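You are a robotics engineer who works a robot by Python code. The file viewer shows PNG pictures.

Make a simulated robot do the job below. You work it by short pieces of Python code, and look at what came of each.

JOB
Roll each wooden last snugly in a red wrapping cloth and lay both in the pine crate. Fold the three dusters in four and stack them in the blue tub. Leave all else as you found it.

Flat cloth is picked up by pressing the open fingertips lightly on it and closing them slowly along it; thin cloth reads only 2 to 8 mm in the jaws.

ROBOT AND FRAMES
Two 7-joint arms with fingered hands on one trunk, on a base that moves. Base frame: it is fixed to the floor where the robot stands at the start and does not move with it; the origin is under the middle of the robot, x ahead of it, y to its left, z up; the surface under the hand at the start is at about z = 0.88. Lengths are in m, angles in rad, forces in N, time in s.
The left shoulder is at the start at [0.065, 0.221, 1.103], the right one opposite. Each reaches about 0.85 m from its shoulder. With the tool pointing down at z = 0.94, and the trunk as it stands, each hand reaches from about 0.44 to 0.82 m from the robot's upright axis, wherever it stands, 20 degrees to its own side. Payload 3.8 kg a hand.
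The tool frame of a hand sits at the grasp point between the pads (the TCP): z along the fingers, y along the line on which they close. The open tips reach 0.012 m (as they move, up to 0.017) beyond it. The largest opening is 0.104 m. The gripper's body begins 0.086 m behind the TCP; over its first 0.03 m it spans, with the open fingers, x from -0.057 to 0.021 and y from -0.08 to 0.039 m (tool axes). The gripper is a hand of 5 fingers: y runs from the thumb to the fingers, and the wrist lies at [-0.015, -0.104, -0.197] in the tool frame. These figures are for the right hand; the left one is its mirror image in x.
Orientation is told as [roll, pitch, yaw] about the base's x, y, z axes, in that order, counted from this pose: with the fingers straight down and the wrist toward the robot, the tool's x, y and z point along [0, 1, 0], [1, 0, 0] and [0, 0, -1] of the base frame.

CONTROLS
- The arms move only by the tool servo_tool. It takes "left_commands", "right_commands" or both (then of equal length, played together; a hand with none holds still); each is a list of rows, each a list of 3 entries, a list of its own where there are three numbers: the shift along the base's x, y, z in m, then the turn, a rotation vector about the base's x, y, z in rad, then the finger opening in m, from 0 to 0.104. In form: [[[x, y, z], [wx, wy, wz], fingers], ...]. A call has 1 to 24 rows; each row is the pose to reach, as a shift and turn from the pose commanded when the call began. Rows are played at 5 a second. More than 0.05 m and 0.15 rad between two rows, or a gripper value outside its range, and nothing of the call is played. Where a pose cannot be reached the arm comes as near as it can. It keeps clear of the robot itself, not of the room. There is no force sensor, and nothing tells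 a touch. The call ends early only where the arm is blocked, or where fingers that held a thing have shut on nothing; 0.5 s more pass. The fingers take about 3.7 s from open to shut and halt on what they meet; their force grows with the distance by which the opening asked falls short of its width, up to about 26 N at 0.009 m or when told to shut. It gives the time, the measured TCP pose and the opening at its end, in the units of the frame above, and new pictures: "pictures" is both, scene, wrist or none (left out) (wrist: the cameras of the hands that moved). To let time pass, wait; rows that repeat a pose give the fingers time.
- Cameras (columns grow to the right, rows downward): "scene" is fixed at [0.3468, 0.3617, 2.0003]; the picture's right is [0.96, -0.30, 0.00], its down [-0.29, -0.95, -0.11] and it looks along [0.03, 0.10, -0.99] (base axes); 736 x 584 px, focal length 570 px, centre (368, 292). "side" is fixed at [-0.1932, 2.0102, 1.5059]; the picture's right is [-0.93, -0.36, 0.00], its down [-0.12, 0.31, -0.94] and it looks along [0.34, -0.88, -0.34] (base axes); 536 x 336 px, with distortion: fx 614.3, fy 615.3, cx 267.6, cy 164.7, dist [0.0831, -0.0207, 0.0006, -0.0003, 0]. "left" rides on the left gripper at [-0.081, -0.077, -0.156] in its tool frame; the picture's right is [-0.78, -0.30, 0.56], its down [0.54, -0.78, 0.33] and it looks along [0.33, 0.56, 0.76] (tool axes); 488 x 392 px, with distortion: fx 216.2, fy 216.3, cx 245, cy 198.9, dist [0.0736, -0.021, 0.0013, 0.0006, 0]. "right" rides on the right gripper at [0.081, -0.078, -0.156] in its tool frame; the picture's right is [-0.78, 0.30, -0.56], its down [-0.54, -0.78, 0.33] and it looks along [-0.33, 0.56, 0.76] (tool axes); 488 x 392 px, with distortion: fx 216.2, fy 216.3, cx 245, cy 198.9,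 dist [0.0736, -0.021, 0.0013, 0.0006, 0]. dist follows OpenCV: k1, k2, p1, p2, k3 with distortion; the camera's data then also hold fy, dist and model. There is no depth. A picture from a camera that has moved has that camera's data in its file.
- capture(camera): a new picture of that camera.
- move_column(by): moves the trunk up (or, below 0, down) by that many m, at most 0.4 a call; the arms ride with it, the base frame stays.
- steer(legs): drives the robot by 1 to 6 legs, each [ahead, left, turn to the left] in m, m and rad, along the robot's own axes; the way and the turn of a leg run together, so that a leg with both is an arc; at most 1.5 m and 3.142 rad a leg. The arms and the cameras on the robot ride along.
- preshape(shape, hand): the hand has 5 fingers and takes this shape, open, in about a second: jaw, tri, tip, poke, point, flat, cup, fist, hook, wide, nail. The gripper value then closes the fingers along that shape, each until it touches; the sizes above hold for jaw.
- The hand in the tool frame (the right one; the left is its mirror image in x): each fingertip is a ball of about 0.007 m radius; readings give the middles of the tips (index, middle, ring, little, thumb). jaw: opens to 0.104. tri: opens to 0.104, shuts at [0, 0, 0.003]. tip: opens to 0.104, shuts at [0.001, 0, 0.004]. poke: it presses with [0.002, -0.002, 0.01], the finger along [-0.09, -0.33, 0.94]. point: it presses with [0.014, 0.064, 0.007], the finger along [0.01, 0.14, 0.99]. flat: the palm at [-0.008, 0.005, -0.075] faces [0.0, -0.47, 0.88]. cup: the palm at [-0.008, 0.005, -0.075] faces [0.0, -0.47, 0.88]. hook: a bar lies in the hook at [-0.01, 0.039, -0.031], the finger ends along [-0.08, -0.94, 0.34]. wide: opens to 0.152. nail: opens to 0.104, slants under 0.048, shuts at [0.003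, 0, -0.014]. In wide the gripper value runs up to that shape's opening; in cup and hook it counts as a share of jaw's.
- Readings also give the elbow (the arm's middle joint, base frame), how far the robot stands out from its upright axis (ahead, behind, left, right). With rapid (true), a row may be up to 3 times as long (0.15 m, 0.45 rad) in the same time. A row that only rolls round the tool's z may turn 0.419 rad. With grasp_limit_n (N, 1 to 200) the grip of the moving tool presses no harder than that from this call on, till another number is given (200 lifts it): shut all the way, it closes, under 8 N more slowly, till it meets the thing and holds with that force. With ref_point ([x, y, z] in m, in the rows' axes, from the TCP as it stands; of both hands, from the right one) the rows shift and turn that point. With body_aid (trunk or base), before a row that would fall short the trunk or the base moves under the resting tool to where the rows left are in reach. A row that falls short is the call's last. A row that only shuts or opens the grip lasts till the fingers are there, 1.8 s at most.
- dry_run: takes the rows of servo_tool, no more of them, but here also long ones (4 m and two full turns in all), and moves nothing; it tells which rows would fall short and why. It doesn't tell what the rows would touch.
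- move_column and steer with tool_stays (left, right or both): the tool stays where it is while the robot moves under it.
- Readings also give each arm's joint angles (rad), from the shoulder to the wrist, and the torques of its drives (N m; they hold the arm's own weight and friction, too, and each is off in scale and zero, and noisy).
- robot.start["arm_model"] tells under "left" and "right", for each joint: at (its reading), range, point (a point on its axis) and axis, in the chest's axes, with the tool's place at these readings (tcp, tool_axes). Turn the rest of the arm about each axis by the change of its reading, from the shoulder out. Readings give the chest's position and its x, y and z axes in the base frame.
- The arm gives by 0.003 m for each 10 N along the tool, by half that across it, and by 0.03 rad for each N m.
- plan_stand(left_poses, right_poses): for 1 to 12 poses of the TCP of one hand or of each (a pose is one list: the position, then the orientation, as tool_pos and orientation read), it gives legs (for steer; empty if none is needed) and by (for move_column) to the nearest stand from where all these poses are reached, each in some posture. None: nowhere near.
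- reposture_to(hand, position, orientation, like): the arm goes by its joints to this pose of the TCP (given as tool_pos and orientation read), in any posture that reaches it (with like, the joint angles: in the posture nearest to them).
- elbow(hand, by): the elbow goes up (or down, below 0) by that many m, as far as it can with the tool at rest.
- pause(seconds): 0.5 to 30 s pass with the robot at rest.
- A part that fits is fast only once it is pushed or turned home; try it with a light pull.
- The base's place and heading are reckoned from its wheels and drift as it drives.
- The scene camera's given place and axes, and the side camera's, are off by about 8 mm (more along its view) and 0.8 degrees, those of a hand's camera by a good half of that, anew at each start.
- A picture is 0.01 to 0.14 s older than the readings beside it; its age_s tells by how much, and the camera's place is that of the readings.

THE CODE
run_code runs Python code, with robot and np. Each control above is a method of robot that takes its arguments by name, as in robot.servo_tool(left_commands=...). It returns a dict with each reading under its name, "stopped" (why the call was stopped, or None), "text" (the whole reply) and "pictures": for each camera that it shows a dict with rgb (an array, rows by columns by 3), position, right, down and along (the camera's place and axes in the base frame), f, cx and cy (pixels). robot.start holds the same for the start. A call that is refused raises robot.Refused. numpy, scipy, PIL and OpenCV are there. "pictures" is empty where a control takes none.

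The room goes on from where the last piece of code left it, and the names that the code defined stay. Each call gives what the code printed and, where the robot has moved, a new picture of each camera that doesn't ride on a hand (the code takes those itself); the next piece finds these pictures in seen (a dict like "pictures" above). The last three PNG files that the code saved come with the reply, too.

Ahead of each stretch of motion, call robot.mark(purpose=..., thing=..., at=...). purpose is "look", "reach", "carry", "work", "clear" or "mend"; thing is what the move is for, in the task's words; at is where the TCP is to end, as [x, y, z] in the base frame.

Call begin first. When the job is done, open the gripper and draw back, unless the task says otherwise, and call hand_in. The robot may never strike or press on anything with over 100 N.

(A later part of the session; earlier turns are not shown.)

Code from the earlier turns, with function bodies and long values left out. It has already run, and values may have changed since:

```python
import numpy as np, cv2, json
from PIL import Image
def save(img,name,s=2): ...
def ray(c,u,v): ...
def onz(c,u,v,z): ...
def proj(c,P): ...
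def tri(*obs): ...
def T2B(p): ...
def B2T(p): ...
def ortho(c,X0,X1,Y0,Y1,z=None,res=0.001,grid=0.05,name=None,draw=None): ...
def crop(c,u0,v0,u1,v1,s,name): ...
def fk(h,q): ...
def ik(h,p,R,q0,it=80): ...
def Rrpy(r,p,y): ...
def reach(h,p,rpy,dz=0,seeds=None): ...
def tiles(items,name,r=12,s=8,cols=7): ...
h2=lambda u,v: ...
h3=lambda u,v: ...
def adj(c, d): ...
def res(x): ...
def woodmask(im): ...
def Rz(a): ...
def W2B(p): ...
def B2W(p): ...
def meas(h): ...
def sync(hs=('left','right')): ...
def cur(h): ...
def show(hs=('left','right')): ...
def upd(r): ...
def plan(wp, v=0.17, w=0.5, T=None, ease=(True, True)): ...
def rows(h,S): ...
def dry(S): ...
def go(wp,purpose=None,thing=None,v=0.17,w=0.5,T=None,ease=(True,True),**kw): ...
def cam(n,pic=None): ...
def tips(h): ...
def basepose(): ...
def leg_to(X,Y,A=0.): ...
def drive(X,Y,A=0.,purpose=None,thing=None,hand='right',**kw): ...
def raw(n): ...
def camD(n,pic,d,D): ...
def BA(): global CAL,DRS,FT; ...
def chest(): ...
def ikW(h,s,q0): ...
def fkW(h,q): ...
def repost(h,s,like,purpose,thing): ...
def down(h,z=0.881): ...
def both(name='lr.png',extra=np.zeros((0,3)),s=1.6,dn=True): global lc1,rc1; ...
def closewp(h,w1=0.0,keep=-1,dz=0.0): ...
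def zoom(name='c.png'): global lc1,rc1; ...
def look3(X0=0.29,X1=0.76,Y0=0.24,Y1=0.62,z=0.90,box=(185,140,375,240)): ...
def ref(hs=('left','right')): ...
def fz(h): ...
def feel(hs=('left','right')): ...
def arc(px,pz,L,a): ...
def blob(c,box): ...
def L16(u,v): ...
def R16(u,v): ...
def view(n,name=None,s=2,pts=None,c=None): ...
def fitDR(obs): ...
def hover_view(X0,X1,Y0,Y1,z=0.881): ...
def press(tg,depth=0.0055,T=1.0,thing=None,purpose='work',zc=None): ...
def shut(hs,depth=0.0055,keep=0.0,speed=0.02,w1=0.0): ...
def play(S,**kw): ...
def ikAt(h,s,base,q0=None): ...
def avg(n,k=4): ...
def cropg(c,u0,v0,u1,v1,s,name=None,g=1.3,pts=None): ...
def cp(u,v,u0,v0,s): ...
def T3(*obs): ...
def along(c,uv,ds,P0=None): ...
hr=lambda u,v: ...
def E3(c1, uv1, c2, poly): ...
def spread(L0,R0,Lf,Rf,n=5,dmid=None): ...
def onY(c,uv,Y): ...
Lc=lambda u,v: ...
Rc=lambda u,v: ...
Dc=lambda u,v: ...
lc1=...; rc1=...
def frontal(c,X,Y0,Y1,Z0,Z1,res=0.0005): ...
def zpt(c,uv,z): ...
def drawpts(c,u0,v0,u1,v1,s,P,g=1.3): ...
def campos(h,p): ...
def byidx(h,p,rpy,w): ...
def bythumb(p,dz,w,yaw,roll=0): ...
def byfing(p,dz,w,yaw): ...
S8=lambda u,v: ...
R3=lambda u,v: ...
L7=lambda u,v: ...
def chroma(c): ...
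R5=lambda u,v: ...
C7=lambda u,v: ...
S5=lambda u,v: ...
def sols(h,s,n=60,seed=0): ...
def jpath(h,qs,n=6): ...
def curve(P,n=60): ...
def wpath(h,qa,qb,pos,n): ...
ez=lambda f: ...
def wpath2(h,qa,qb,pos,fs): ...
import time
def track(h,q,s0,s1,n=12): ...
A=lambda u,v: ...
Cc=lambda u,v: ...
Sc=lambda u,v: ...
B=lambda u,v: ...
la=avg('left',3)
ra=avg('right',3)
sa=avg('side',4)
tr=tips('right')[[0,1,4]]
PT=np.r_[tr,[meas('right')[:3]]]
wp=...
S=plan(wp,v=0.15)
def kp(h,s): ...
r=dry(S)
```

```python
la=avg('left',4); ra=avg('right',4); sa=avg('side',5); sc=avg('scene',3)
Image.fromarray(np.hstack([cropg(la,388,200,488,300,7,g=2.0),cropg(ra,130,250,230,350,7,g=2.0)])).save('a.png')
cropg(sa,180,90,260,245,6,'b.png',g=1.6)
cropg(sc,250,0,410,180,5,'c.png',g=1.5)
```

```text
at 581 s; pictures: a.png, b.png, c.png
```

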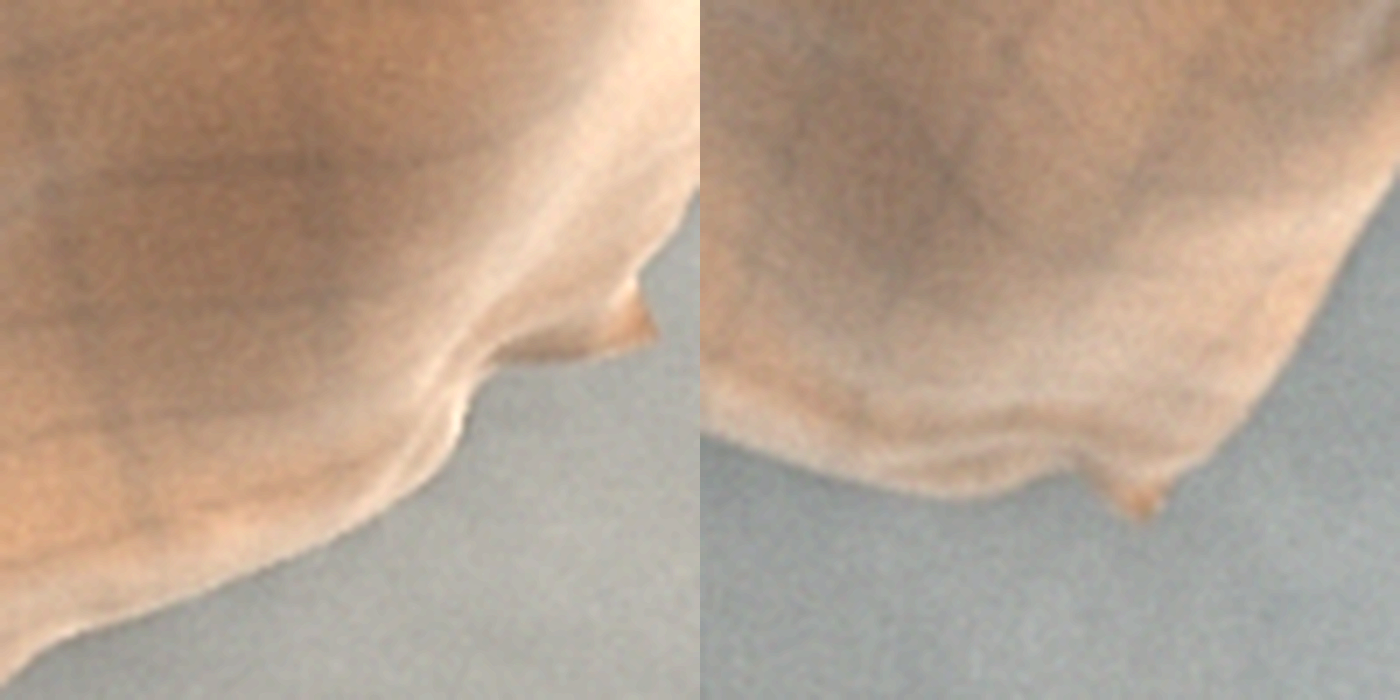

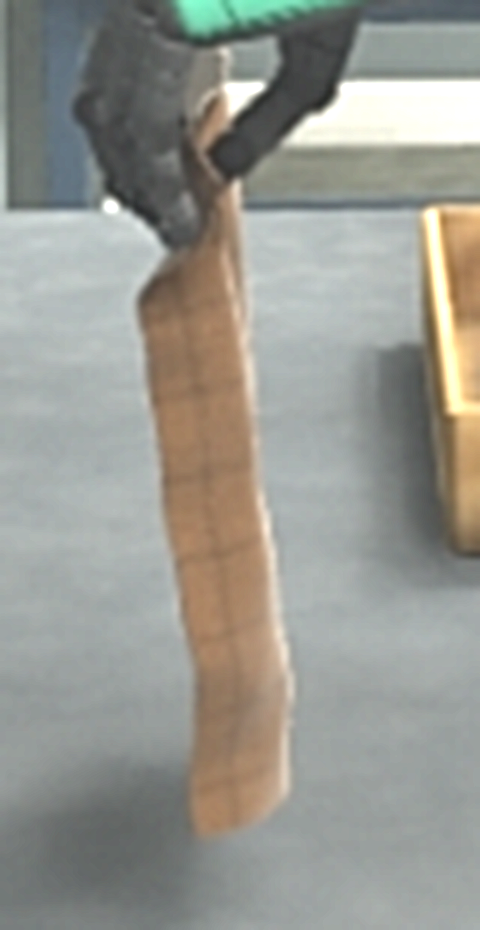

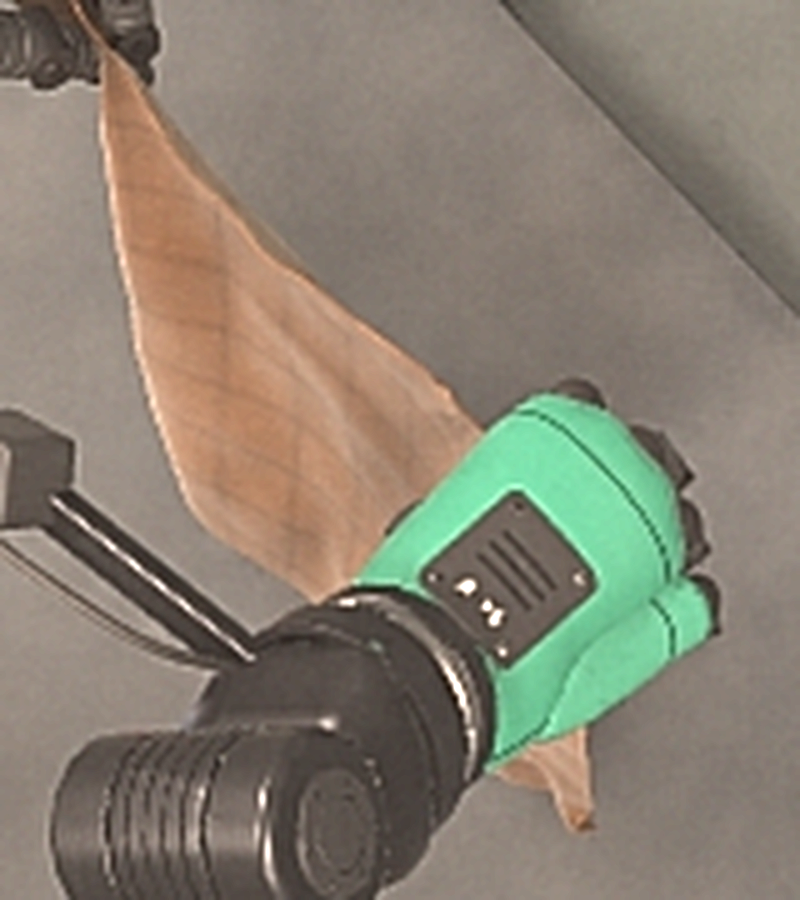

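```python
Sc=lambda u,v:cp(u,v,250,0,5);Lh=lambda u,v:((u+.5)/1.6-.5,(v+.5)/1.6-.5);Rh=lambda u,v:((u-781+.5)/1.6-.5,(v+.5)/1.6-.5)
topL=curve([(357,358),(400,339),(440,324),(490,307),(530,286),(572,266),(620,229),(670,192),(720,158),(779,126)],300)
topR=curve([(782,178),(830,205),(890,243),(965,278),(1040,297),(1100,315),(1150,336),(1185,348),(1215,365)],300)
out=[]
for uv in [(70,5),(105,45),(150,100),(200,175),(270,255),(350,315),(445,385),(475,428)]:
    R_=[T3((la,Lh(*p)),(sc,Sc(*uv))) for p in topL];e=np.array([np.max(np.abs(r[1])) for r in R_]);i=np.argmin(e)
    R2=[T3((ra,Rh(*p)),(sc,Sc(*uv))) for p in topR];e=np.array([np.max(np.abs(r[1])) for r in R2]);j=np.argmin(e)
    print(uv,topL[i].round(),R_[i],topR[j].round(),R2[j])
print('kink',T3((la,Lh(572,266)),(ra,Rh(965,278))))
print('A',T3((la,cp(660,343,388,200,7)),(ra,cp(1145-700,523,130,250,7)),(sc,Sc(590,828))))
```

```text
(70, 5) [366. 354.] (array([0.693, 0.685, 1.206]), array([0., 0.])) [782. 178.] (array([0.703, 0.689, 1.187]), array([0.009, 0.009]))
(105, 45) [399. 340.] (array([0.693, 0.669, 1.205]), array([0., 0.])) [782. 178.] (array([0.697, 0.672, 1.196]), array([0.003, 0.003]))
(150, 100) [443. 323.] (array([0.692, 0.649, 1.202]), array([0., 0.])) [815. 197.] (array([0.693, 0.65 , 1.201]), array([0., 0.]))
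(200, 175) [506. 299.] (array([0.688, 0.621, 1.202]), array([0., 0.])) [879. 236.] (array([0.689, 0.622, 1.2  ]), array([0., 0.]))
(270, 255) [598. 246.] (array([0.685, 0.585, 1.209]), array([0., 0.])) [958. 275.] (array([0.688, 0.59 , 1.199]), array([0., 0.]))
(350, 315) [684. 182.] (array([0.689, 0.552, 1.214]), array([0., 0.])) [1038.  296.] (array([0.692, 0.557, 1.204]), array([0., 0.]))
(445, 385) [765. 134.] (array([0.697, 0.52 , 1.21 ]), array([0., 0.])) [1115.  321.] (array([0.699, 0.522, 1.204]), array([0., 0.]))
(475, 428) [779. 126.] (array([0.7  , 0.508, 1.204]), array([0.003, 0.003])) [1150.  336.] (array([0.695, 0.504, 1.209]), array([0., 0.]))
kink (array([0.694, 0.59 , 1.194]), array([0.001, 0.001]))
A (array([0.698, 0.46 , 0.95 ]), array([0.003, 0.003, 0.001]))
at 581 s; pictures: none, as the robot has not moved
```

```python
def onY(c,uv,Y):
    p=B2T(c['position']);q=zpt(c,uv,0.5);q=np.ravel(q);p=np.ravel(p);return p+(q-p)*(Y-p[1])/(q[1]-p[1])
B=lambda u,v:cp(u,v,180,90,6)
print([onY(sa,B(*u),0.70) for u in [(195,835),(290,790),(140,295),(185,245)]])
wp={'left':[[0.70,0.697,1.155,0.08,-0.1,0.35]],'right':[[0.70,0.478,1.155,0.3,-0.2,0.05]]}
S=plan(wp,T=[1.2])
print([round(float(np.linalg.norm(kp('left',a)[:,None]-kp('right',b)[None],axis=2).min()),3) for a,b in zip(S['left'],S['right'])])
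r=dry(S)
if 'every row' in r['text']:
    robot.mark(purpose='work',thing='brown duster',at=W2B(S['right'][-1,:3]).tolist());print(play(S))
    show();time.sleep(2);both('lr.png',dn=False)
    sa=avg('side',4);cropg(sa,180,90,260,255,6,'b.png',g=1.6)
```

```text
[array([0.703, 0.7  , 0.935]), array([0.669, 0.7  , 0.952]), array([0.717, 0.7  , 1.138]), array([0.701, 0.7  , 1.156])]
[0.115, 0.105, 0.096, 0.092, 0.093, 0.095]
DRY 6 every row is in reach
left fingertips at the last pose, as now bent (base frame): [[0.339, 0.902, 1.151], [0.33, 0.92, 1.154], [0.314, 0.927, 1.157], [0.304, 0.937, 1.171], [0.33, 0.906, 1.156]]
right fingertips at the last pose, as now bent (base frame): [[0.422, 0.719, 1.155], [0.431, 0.7, 1.15], [0.435, 0.685, 1.146], [0.444, 0.668, 1.154], [0.422, 0.708, 1.156]]
True
t 582.3 stopped None base [-0.2184, 0.5194, 0.429] chest [-0.2288, 0.5146, 1.2565]
left [ 0.699  0.696  1.155  0.083 -0.101  0.353] cmd [ 0.7    0.697  1.155  0.08  -0.1    0.35   0.   ] w 0.0027 
   q [1.635, 0.368, -1.335, 1.229, 0.787, -1.564, 1.093] tau [18.89, 0.52, 7.08, 0.54, -0.81, 0.29, 0.02] elb [0.351 0.872 1.267]
right [ 0.701  0.478  1.154  0.299 -0.196  0.051] cmd [ 0.7    0.478  1.155  0.3   -0.2    0.05   0.   ] w 0.0003 
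   q [1.466, 0.646, -1.183, 1.464, 1.038, -1.04, 0.853] tau [18.72, 0.25, 7.31, 1.44, -0.46, 0.88, -0.1] elb [0.319 0.197 1.229]
at 582 s; pictures: scene, side, lr.png, b.png
```

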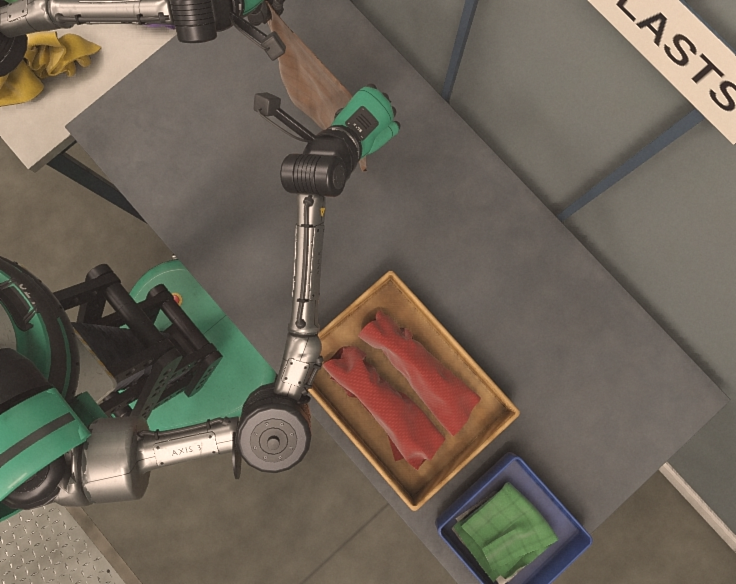

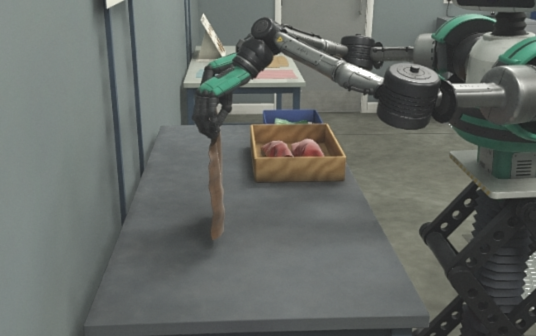

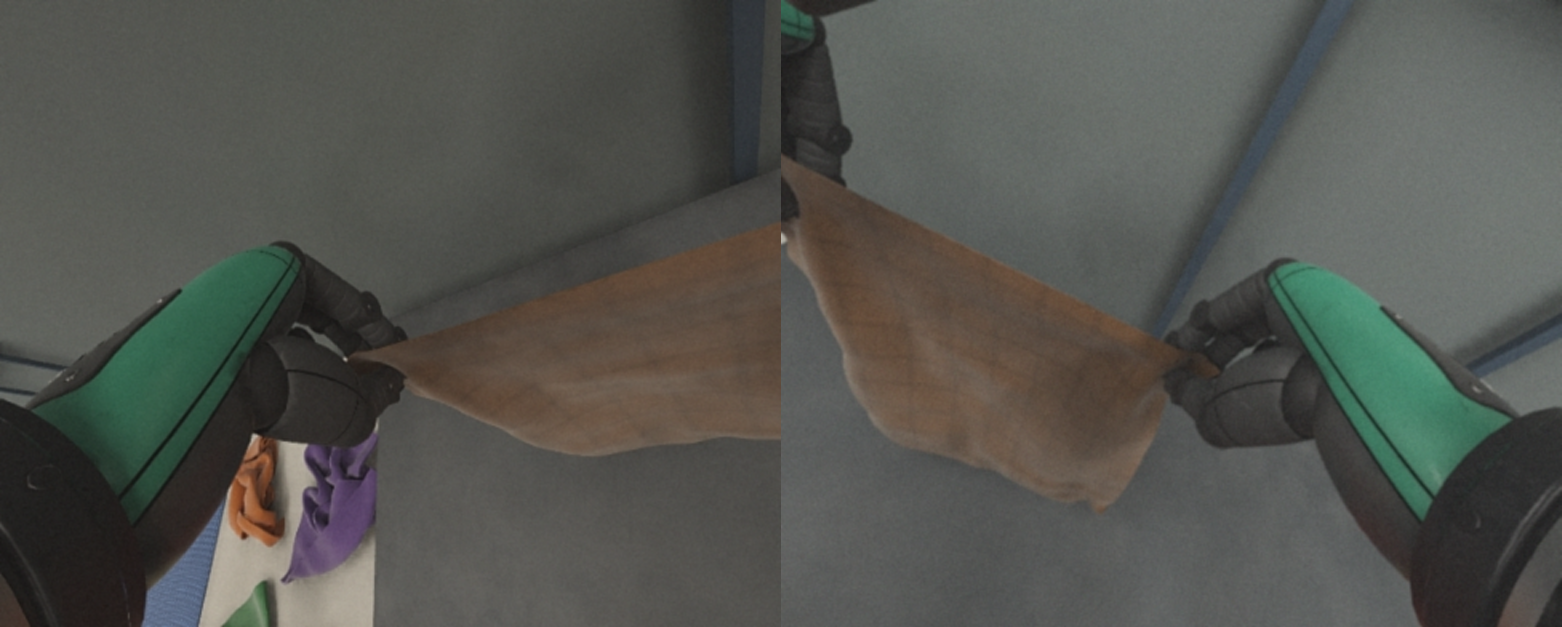

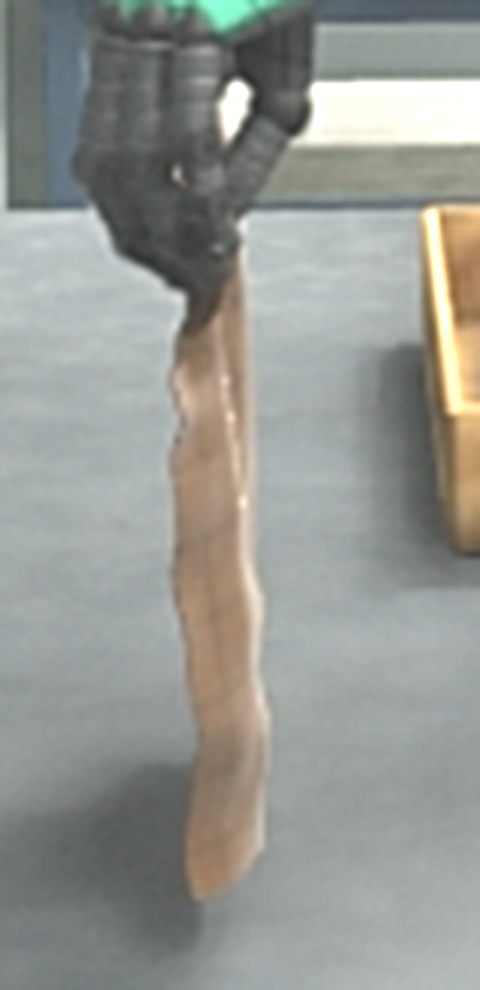

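```python
prof=[(0.69,1.125),(0.655,1.092),(0.59,1.042),(0.525,0.985),(0.478,0.94),(0.445,0.912)]
dy=[-0.003,-0.012,-0.014,-0.014,-0.014,-0.014]
wp={'left':[[x,0.696+d,z,0.06-0.02*i,-0.15-0.02*i,0.35-0.03*i] for i,((x,z),d) in enumerate(zip(prof,dy))],
    'right':[[x,0.479+d,z,0.3-0.01*i,-0.22-0.006*i,0.04-0.01*i] for i,((x,z),d) in enumerate(zip(prof,dy))]}
S=plan(wp,v=0.11)
print([round(float(np.linalg.norm(kp('left',a)[:,None]-kp('right',b)[None],axis=2).min()),3) for a,b in zip(S['left'],S['right'])])
r=dry(S)
if 'every row' in r['text']:
    robot.mark(purpose='work',thing='brown duster',at=W2B(S['right'][-1,:3]).tolist());print(play(S))
    show();both('lr.png',dn=False)
    sc=avg('scene',3);ortho(sc,0.38,0.78,0.38,0.80,z=0.881,res=0.0005,name='o.png')
    sa=avg('side',4);cropg(sa,180,160,380,270,5,'b.png',g=1.6)
```

```text
[0.091, 0.089, 0.087, 0.086, 0.086, 0.085, 0.085, 0.084, 0.084, 0.084, 0.083, 0.083, 0.083, 0.083, 0.083, 0.083, 0.083]
DRY 17 every row is in reach
left fingertips at the last pose, as now bent (base frame): [[0.113, 0.782, 0.91], [0.106, 0.8, 0.911], [0.091, 0.811, 0.912], [0.081, 0.822, 0.923], [0.104, 0.788, 0.913]]
right fingertips at the last pose, as now bent (base frame): [[0.196, 0.602, 0.912], [0.204, 0.582, 0.907], [0.207, 0.567, 0.905], [0.214, 0.55, 0.914], [0.195, 0.591, 0.914]]
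True
t 586.4 stopped None base [-0.2184, 0.5194, 0.429] chest [-0.229, 0.5145, 1.2566]
left [ 0.445  0.681  0.912 -0.04  -0.248  0.206] cmd [ 0.445  0.682  0.912 -0.04  -0.25   0.2    0.   ] w 0.0027 
   q [1.14, 0.841, -1.758, 2.292, 0.08, -1.559, 1.836] tau [11.27, 1.16, 6.09, 3.39, -0.89, -0.3, -0.01] elb [0.257 0.991 1.151]
right [ 0.445  0.465  0.912  0.251 -0.251 -0.007] cmd [ 0.445  0.465  0.912  0.25  -0.25  -0.01   0.   ] w 0.0003 
   q [0.778, 1.105, -1.421, 2.34, -0.037, -1.038, 1.676] tau [10.2, 4.2, 5.44, 4.25, -0.78, 0.34, -0.16] elb [0.18  0.103 1.141]
at 587 s; pictures: scene, side, lr.png, o.png, b.png
```

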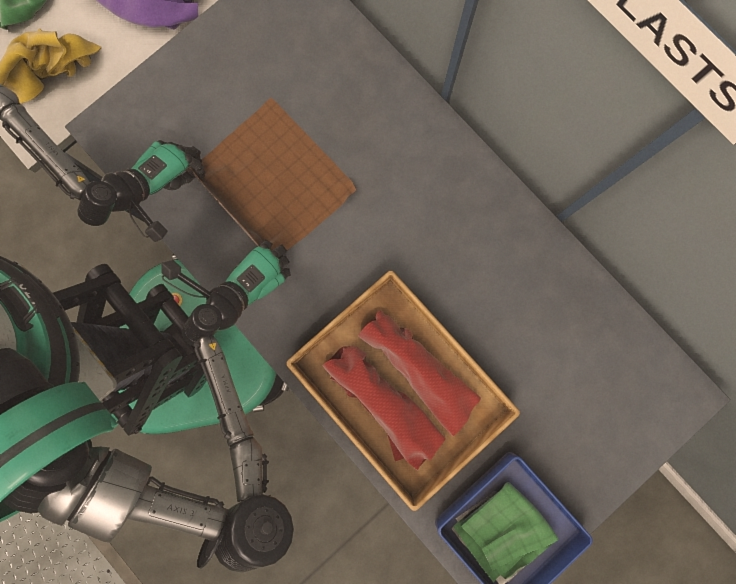

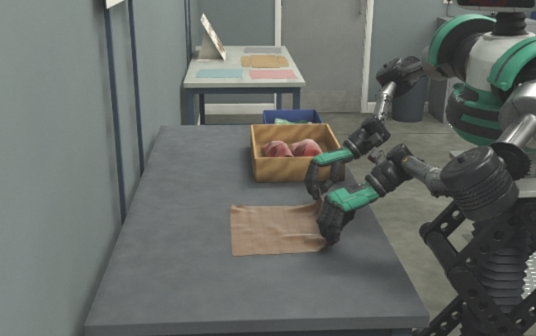

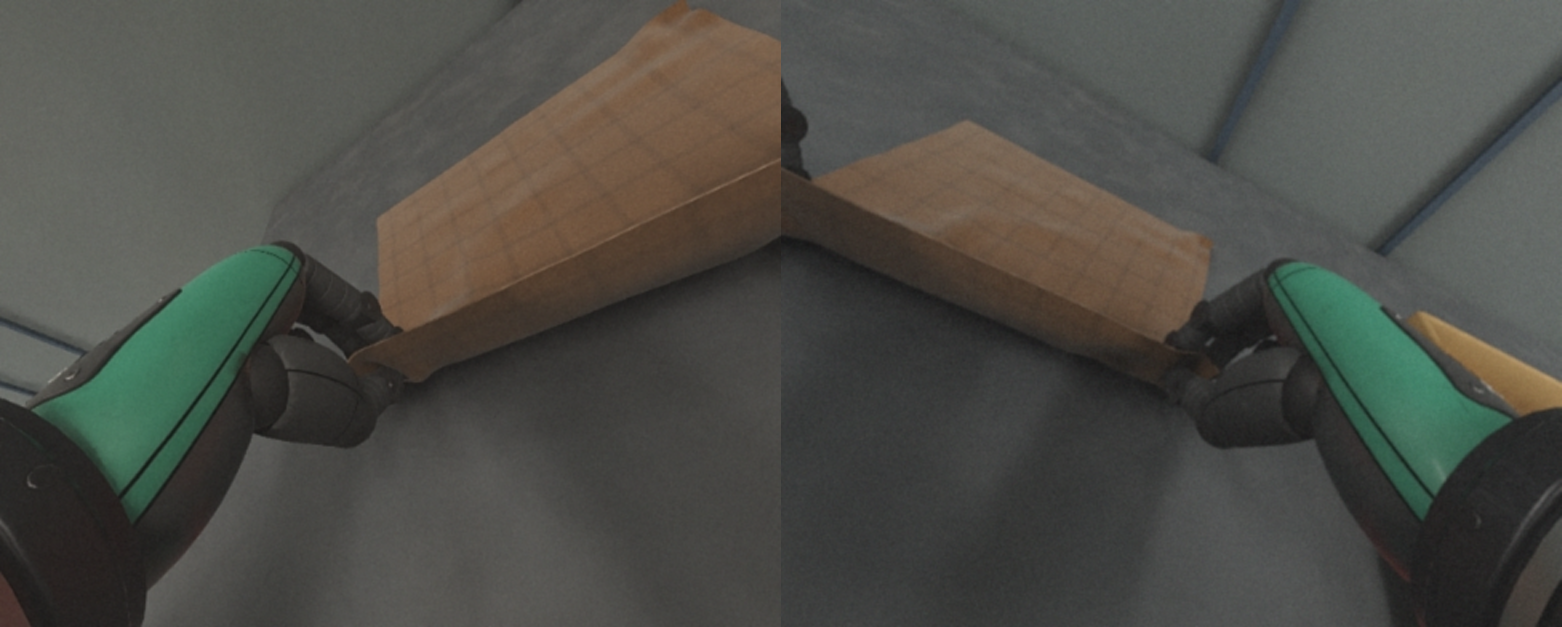

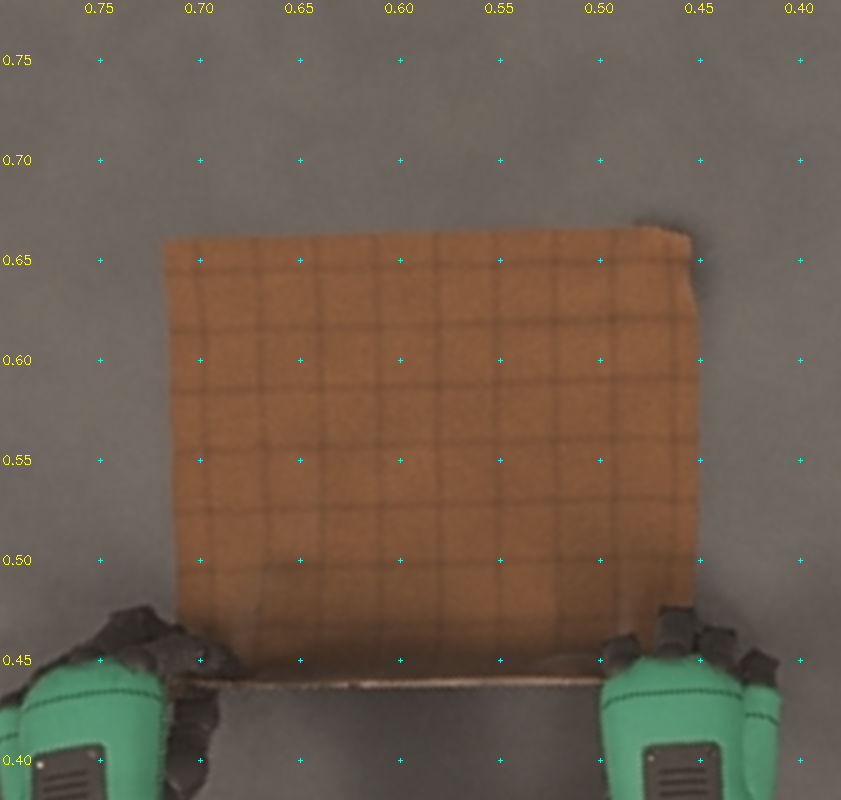

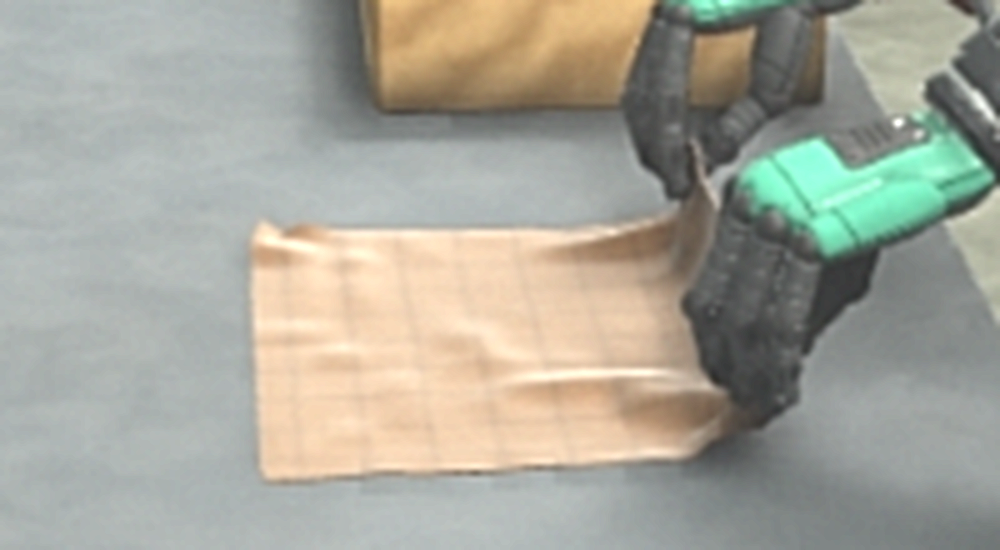

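```python
prof=[(0.462,0.955,-0.17),(0.495,0.983,-0.08),(0.535,0.99,0.03),(0.58,0.968,0.14),(0.61,0.941,0.23),(0.626,0.919,0.28)]
n=len(prof)
wp={'left':[[x-0.003*(i+1)/n,0.682+0.005*(i+1)/n,z,-0.04+0.03*(i+1)/n,p,0.2-0.18*min(1,(i+1)/4)] for i,(x,z,p) in enumerate(prof)],
    'right':[[x+0.003*(i+1)/n,0.465+0.005*(i+1)/n,z,0.25-0.05*(i+1)/n,p,0.02] for i,(x,z,p) in enumerate(prof)]}
S=plan(wp,v=0.085)
print([round(float(np.linalg.norm(kp('left',a)[:,None]-kp('right',b)[None],axis=2).min()),3) for a,b in zip(S['left'],S['right'])])
r=dry(S)
if 'every row' in r['text']:
    robot.mark(purpose='work',thing='brown duster',at=W2B(S['right'][-1,:3]).tolist());print(play(S))
    show();both('lr.png',dn=False,s=2)
    sc=avg('scene',3);ortho(sc,0.44,0.78,0.38,0.80,z=0.881,res=0.0005,name='o.png')
    sa=avg('side',4);cropg(sa,180,160,340,270,6,'b.png',g=1.6)
```

```text
[0.085, 0.088, 0.089, 0.09, 0.091, 0.092, 0.093, 0.094, 0.094, 0.095, 0.094, 0.094, 0.093, 0.091, 0.09]
DRY 15 every row is in reach
left fingertips at the last pose, as now bent (base frame): [[0.271, 0.858, 0.915], [0.268, 0.877, 0.913], [0.255, 0.89, 0.918], [0.253, 0.906, 0.929], [0.265, 0.866, 0.919]]
right fingertips at the last pose, as now bent (base frame): [[0.361, 0.682, 0.915], [0.367, 0.661, 0.912], [0.37, 0.646, 0.912], [0.382, 0.631, 0.921], [0.361, 0.672, 0.919]]
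True
t 590.1 stopped None base [-0.2184, 0.5194, 0.429] chest [-0.228, 0.5148, 1.255]
left [ 0.623  0.686  0.918 -0.004  0.279  0.026] cmd [ 0.623  0.687  0.919 -0.01   0.28   0.02   0.   ] w 0.0024 
   q [1.342, 0.513, -1.496, 1.307, 1.073, -1.204, 0.888] tau [17.89, 1.05, 7.29, 1.37, -0.5, 0.31, 0.07] elb [0.327 0.911 1.183]
right [0.629 0.47  0.918 0.196 0.277 0.02 ] cmd [0.629 0.47  0.919 0.2   0.28  0.02  0.   ] w 0.0003 
   q [1.208, 0.553, -1.299, 1.306, 1.098, -1.136, 0.817] tau [18.3, 1.81, 6.11, 3.08, -0.37, 0.75, -0.1] elb [0.316 0.222 1.156]
at 590 s; pictures: scene, side, lr.png, o.png, b.png
```

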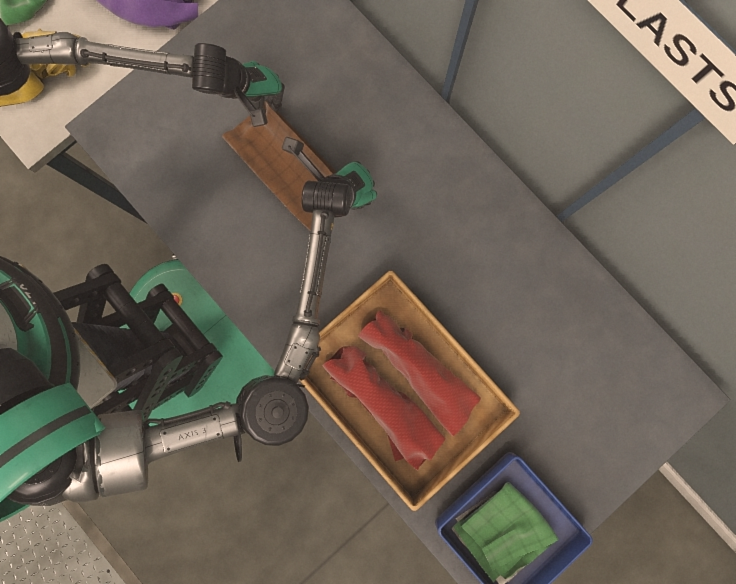

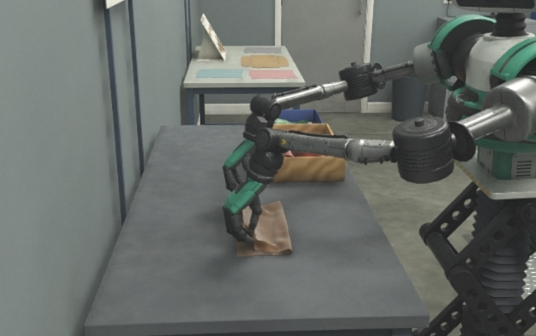

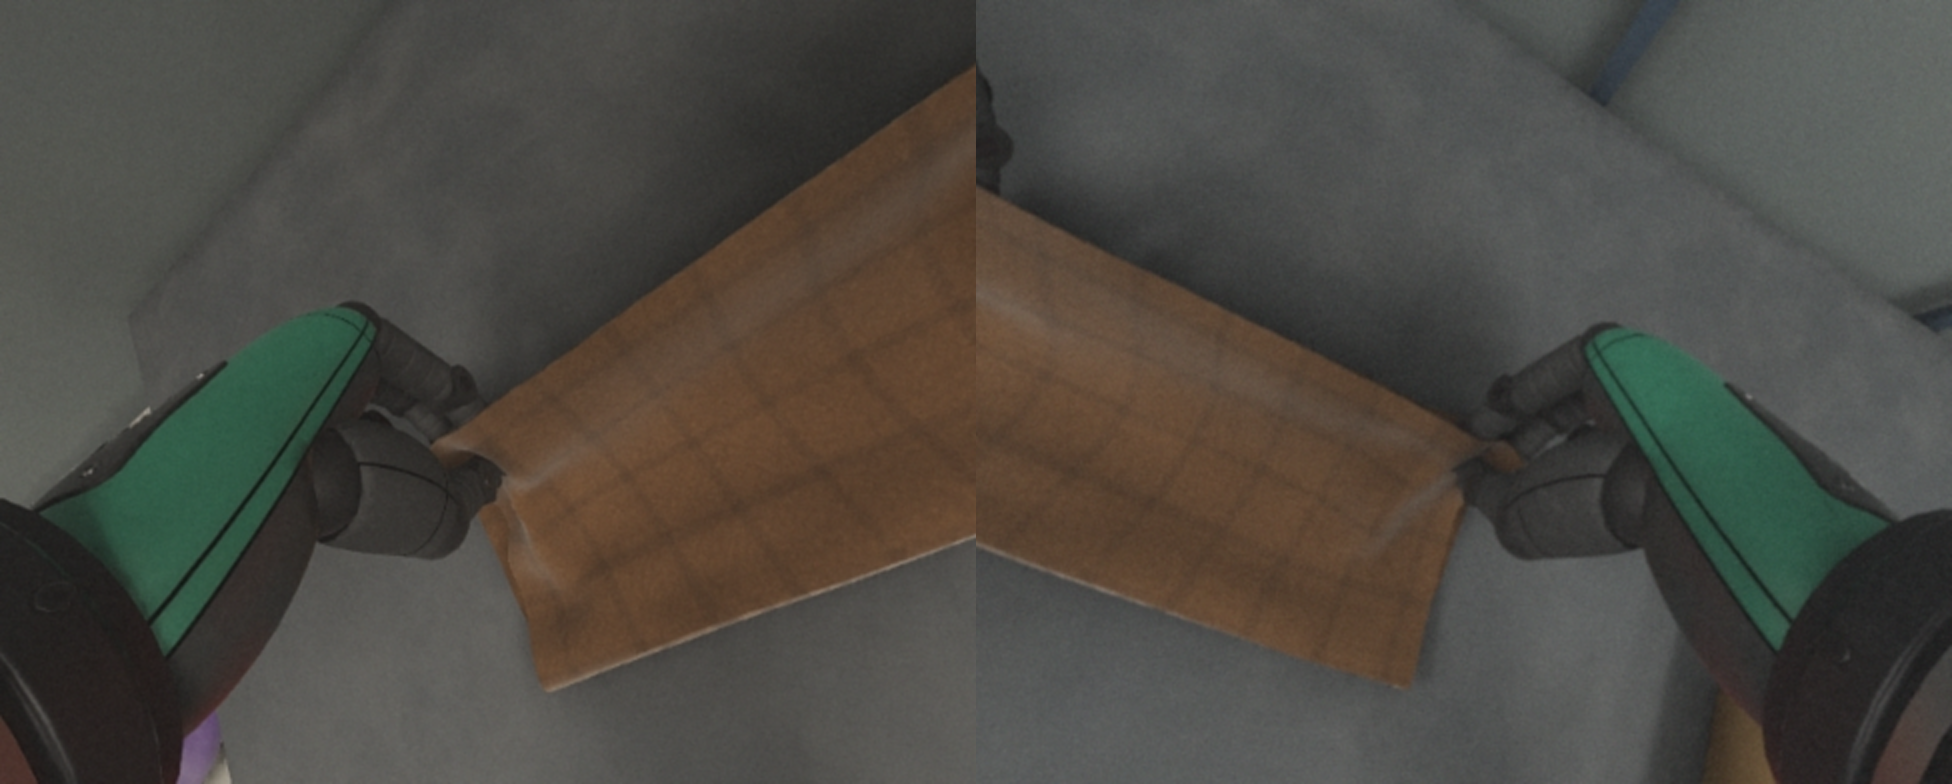

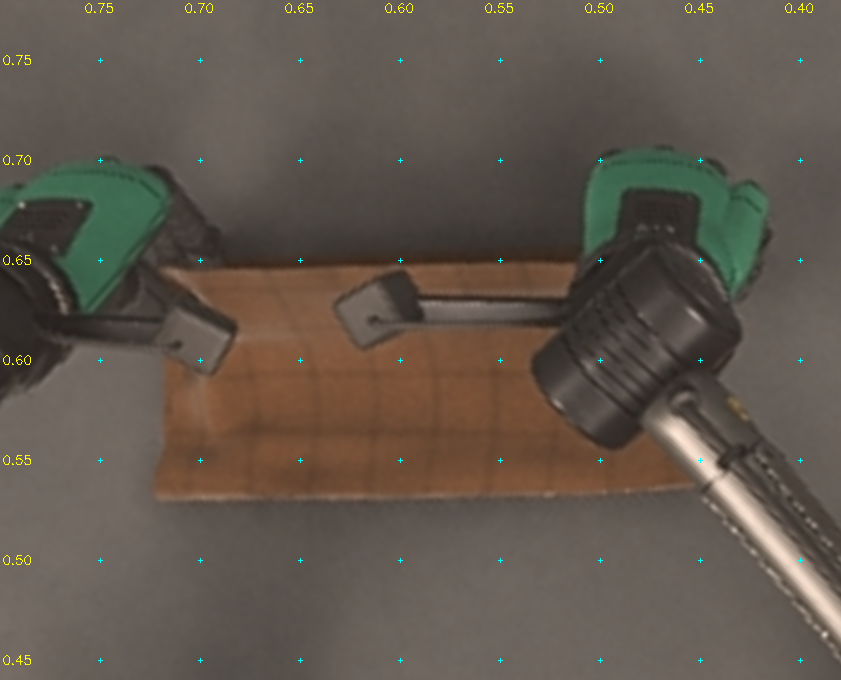

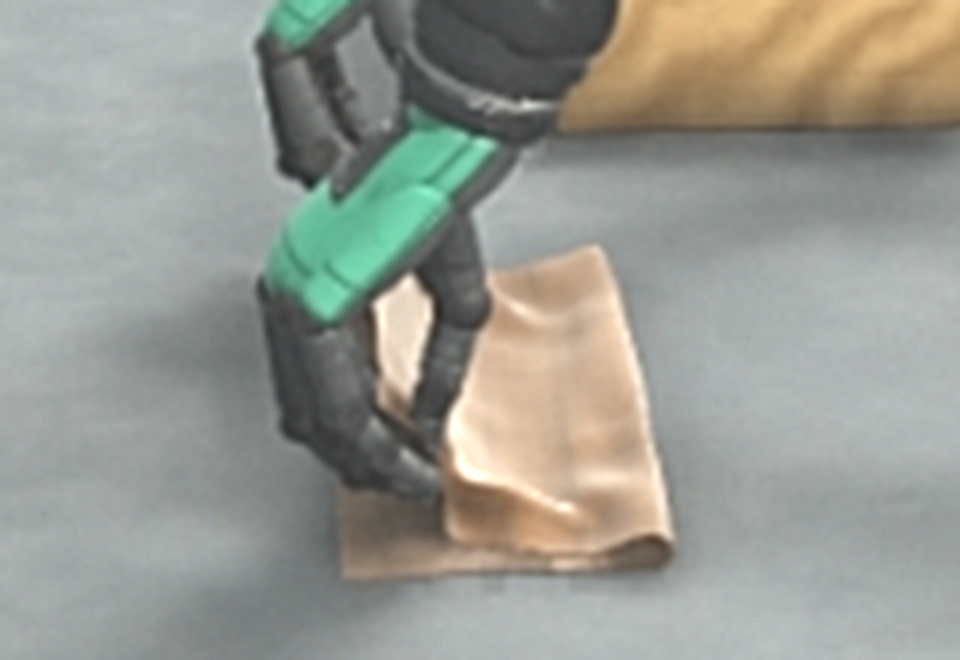

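```python
print(go({'left':[[0.620,0.687,0.90,None,0.3,None]],'right':[[0.626,0.470,0.90,None,0.3,None]]},'work','brown duster',T=[0.8]))
show();both('lr.png',dn=False,s=2)
sc=avg('scene',3);ortho(sc,0.44,0.78,0.38,0.80,z=0.881,res=0.0005,name='o.png')
sa=avg('side',4);cropg(sa,180,160,340,270,6,'b.png',g=1.6)
```

```text
True
t 591.7 stopped None base [-0.2184, 0.5194, 0.429] chest [-0.2282, 0.5147, 1.255]
left [ 0.621  0.685  0.9   -0.005  0.302  0.025] cmd [ 0.62   0.687  0.9   -0.01   0.3    0.02   0.   ] w 0.0024 
   q [1.314, 0.494, -1.499, 1.267, 1.075, -1.187, 0.873] tau [18.38, 1.01, 6.88, 1.53, -0.36, 0.18, 0.13] elb [0.328 0.906 1.175]
right [0.626 0.469 0.899 0.199 0.298 0.021] cmd [0.626 0.47  0.9   0.2   0.3   0.02  0.   ] w 0.0003 
   q [1.182, 0.536, -1.302, 1.265, 1.101, -1.119, 0.798] tau [18.16, 1.38, 6.05, 3.27, -0.26, 0.74, -0.1] elb [0.315 0.227 1.148]
at 592 s; pictures: scene, side, lr.png, o.png, b.png
```

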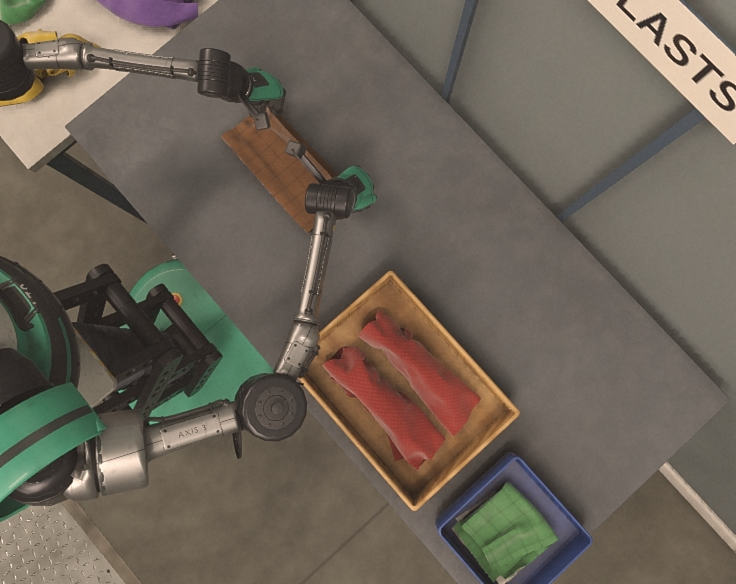

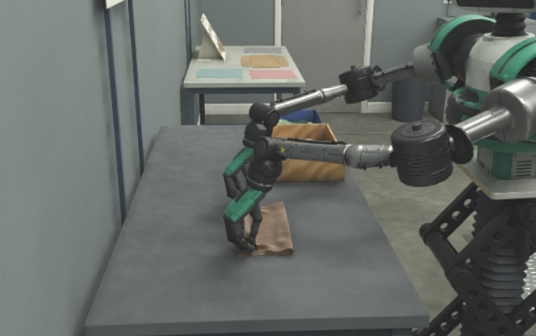

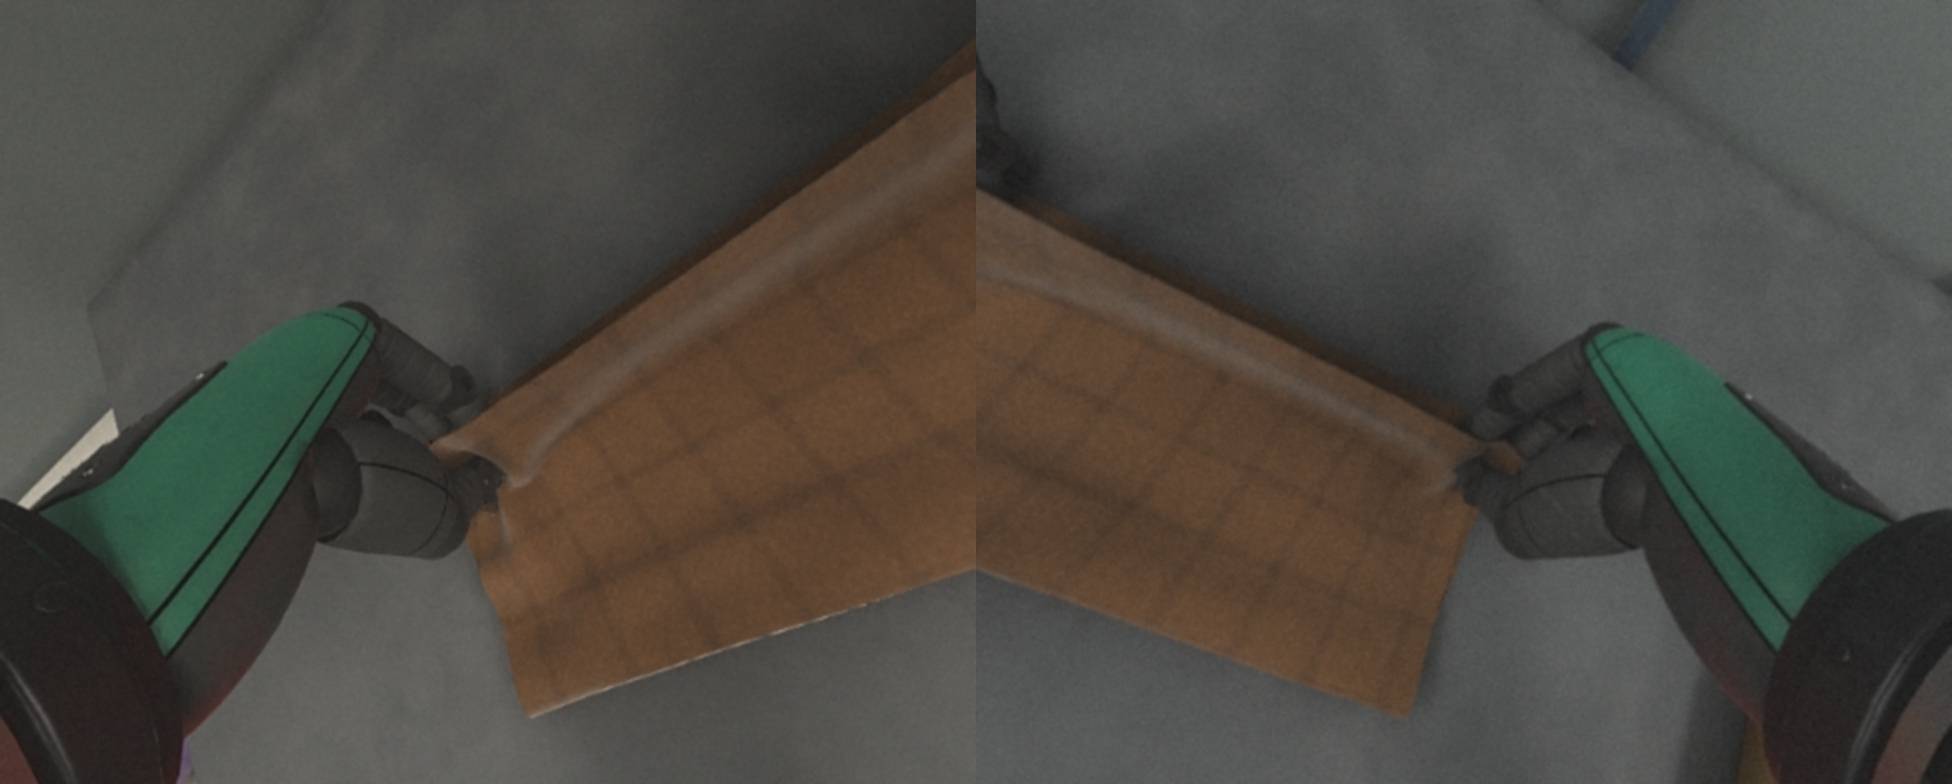

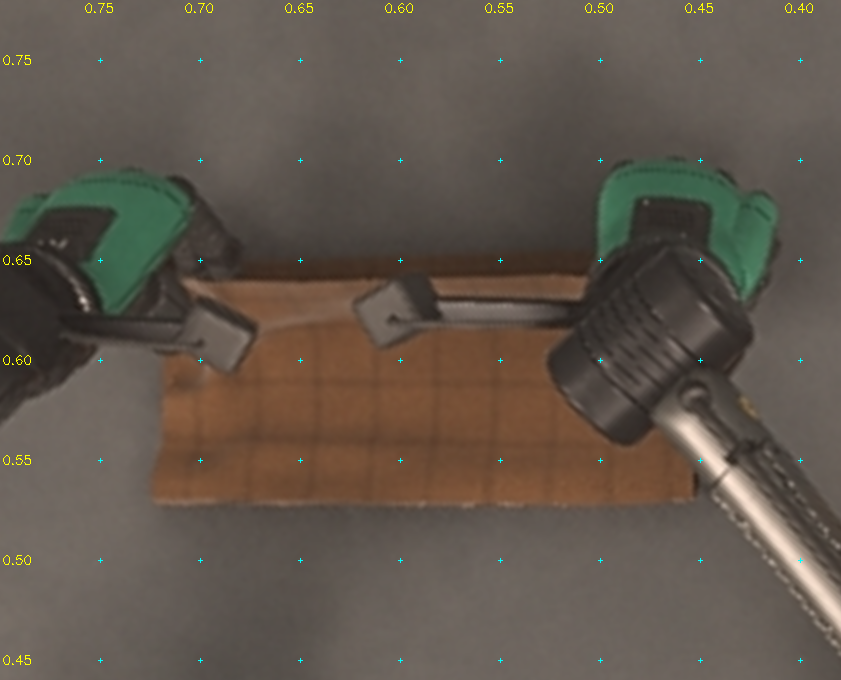

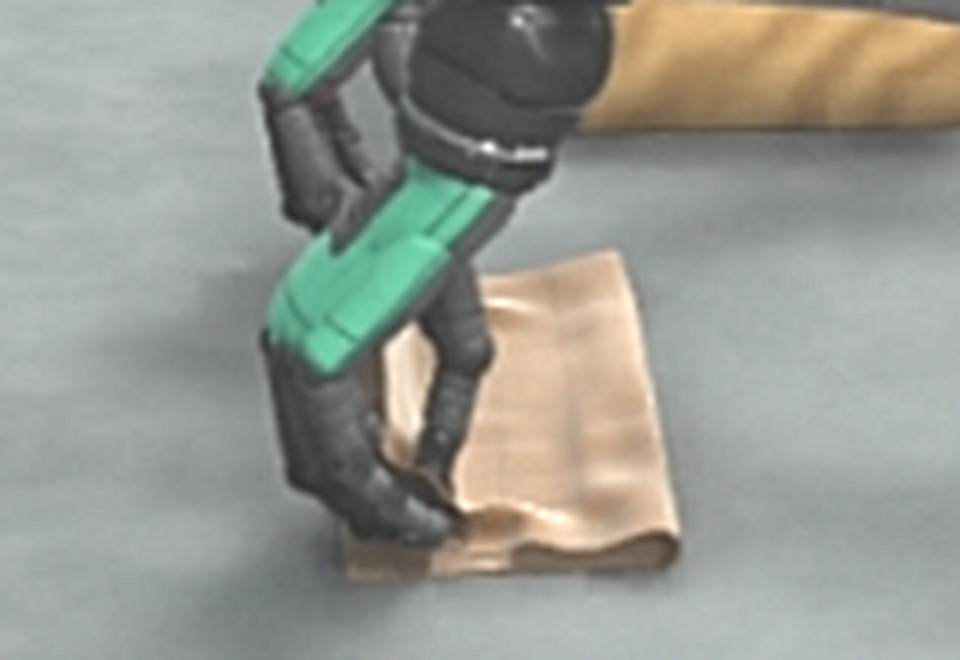

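```python
wp={'left':[[0.625,0.687,0.90,-0.01,0.25,0.02,0.012],[0.640,0.688,0.901,-0.01,0.1,0.02,0.036],[0.650,0.692,0.935,-0.01,0.05,0.02,0.04],[0.635,0.72,0.99,-0.05,0.0,0.0,0.04],[0.55,0.79,1.06,-0.15,-0.1,0,0.04],[0.47,0.82,1.10,-0.2,-0.2,0,0.04]],
    'right':[[0.631,0.470,0.90,0.2,0.25,0.02,0.012],[0.646,0.469,0.901,0.2,0.1,0.02,0.036],[0.656,0.467,0.935,0.18,0.05,0.02,0.04],[0.65,0.47,0.98,0.14,0.0,0.2,0.05],[0.625,0.49,0.995,0.07,-0.02,0.7,0.058],[0.605,0.515,0.98,0.02,-0.02,1.2,0.064]]}
S=plan(wp,T=[0.5,0.9,0.5,0.6,1.0,1.0])
r=dry(S)
if 'every row' in r['text']:
    robot.mark(purpose='clear',thing='brown duster',at=W2B(S['right'][-1,:3]).tolist());print(play(S))
    show();both('lr.png',s=2)
    sc=avg('scene',3);ortho(sc,0.44,0.78,0.38,0.80,z=0.883,res=0.0005,name='o.png')
    sa=avg('side',4);cropg(sa,180,160,340,270,6,'b.png',g=1.6)
```

```text
DRY 23 every row is in reach
left fingertips at the last pose, as now bent (base frame): [[0.077, 0.916, 1.1], [0.077, 0.936, 1.096], [0.063, 0.949, 1.095], [0.056, 0.964, 1.104], [0.071, 0.926, 1.101]]
right fingertips at the last pose, as now bent (base frame): [[0.308, 0.709, 0.975], [0.33, 0.708, 0.977], [0.345, 0.704, 0.978], [0.361, 0.707, 0.991], [0.317, 0.704, 0.982]]
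True
t 596.6 stopped None base [-0.2184, 0.5194, 0.429] chest [-0.2285, 0.5147, 1.255]
left [ 0.47   0.819  1.1   -0.196 -0.199  0.007] cmd [ 0.47  0.82  1.1  -0.2  -0.2   0.    0.04] w 0.0386 
   q [1.412, 1.632, -1.319, 2.435, 1.037, -0.911, 1.052] tau [7.32, 1.61, 7.03, -0.37, -0.48, 0.67, 0.0] elb [0.08  1.085 1.258]
right [ 0.605  0.515  0.98   0.021 -0.021  1.203] cmd [ 0.605  0.515  0.98   0.02  -0.02   1.2    0.064] w 0.0629 
   q [1.251, 0.585, -1.246, 1.347, 1.613, -1.042, -0.576] tau [17.87, 1.04, 6.78, 2.9, 0.21, 0.94, -0.05] elb [0.317 0.213 1.17 ]
at 597 s; pictures: scene, side, lr.png, o.png, b.png
```

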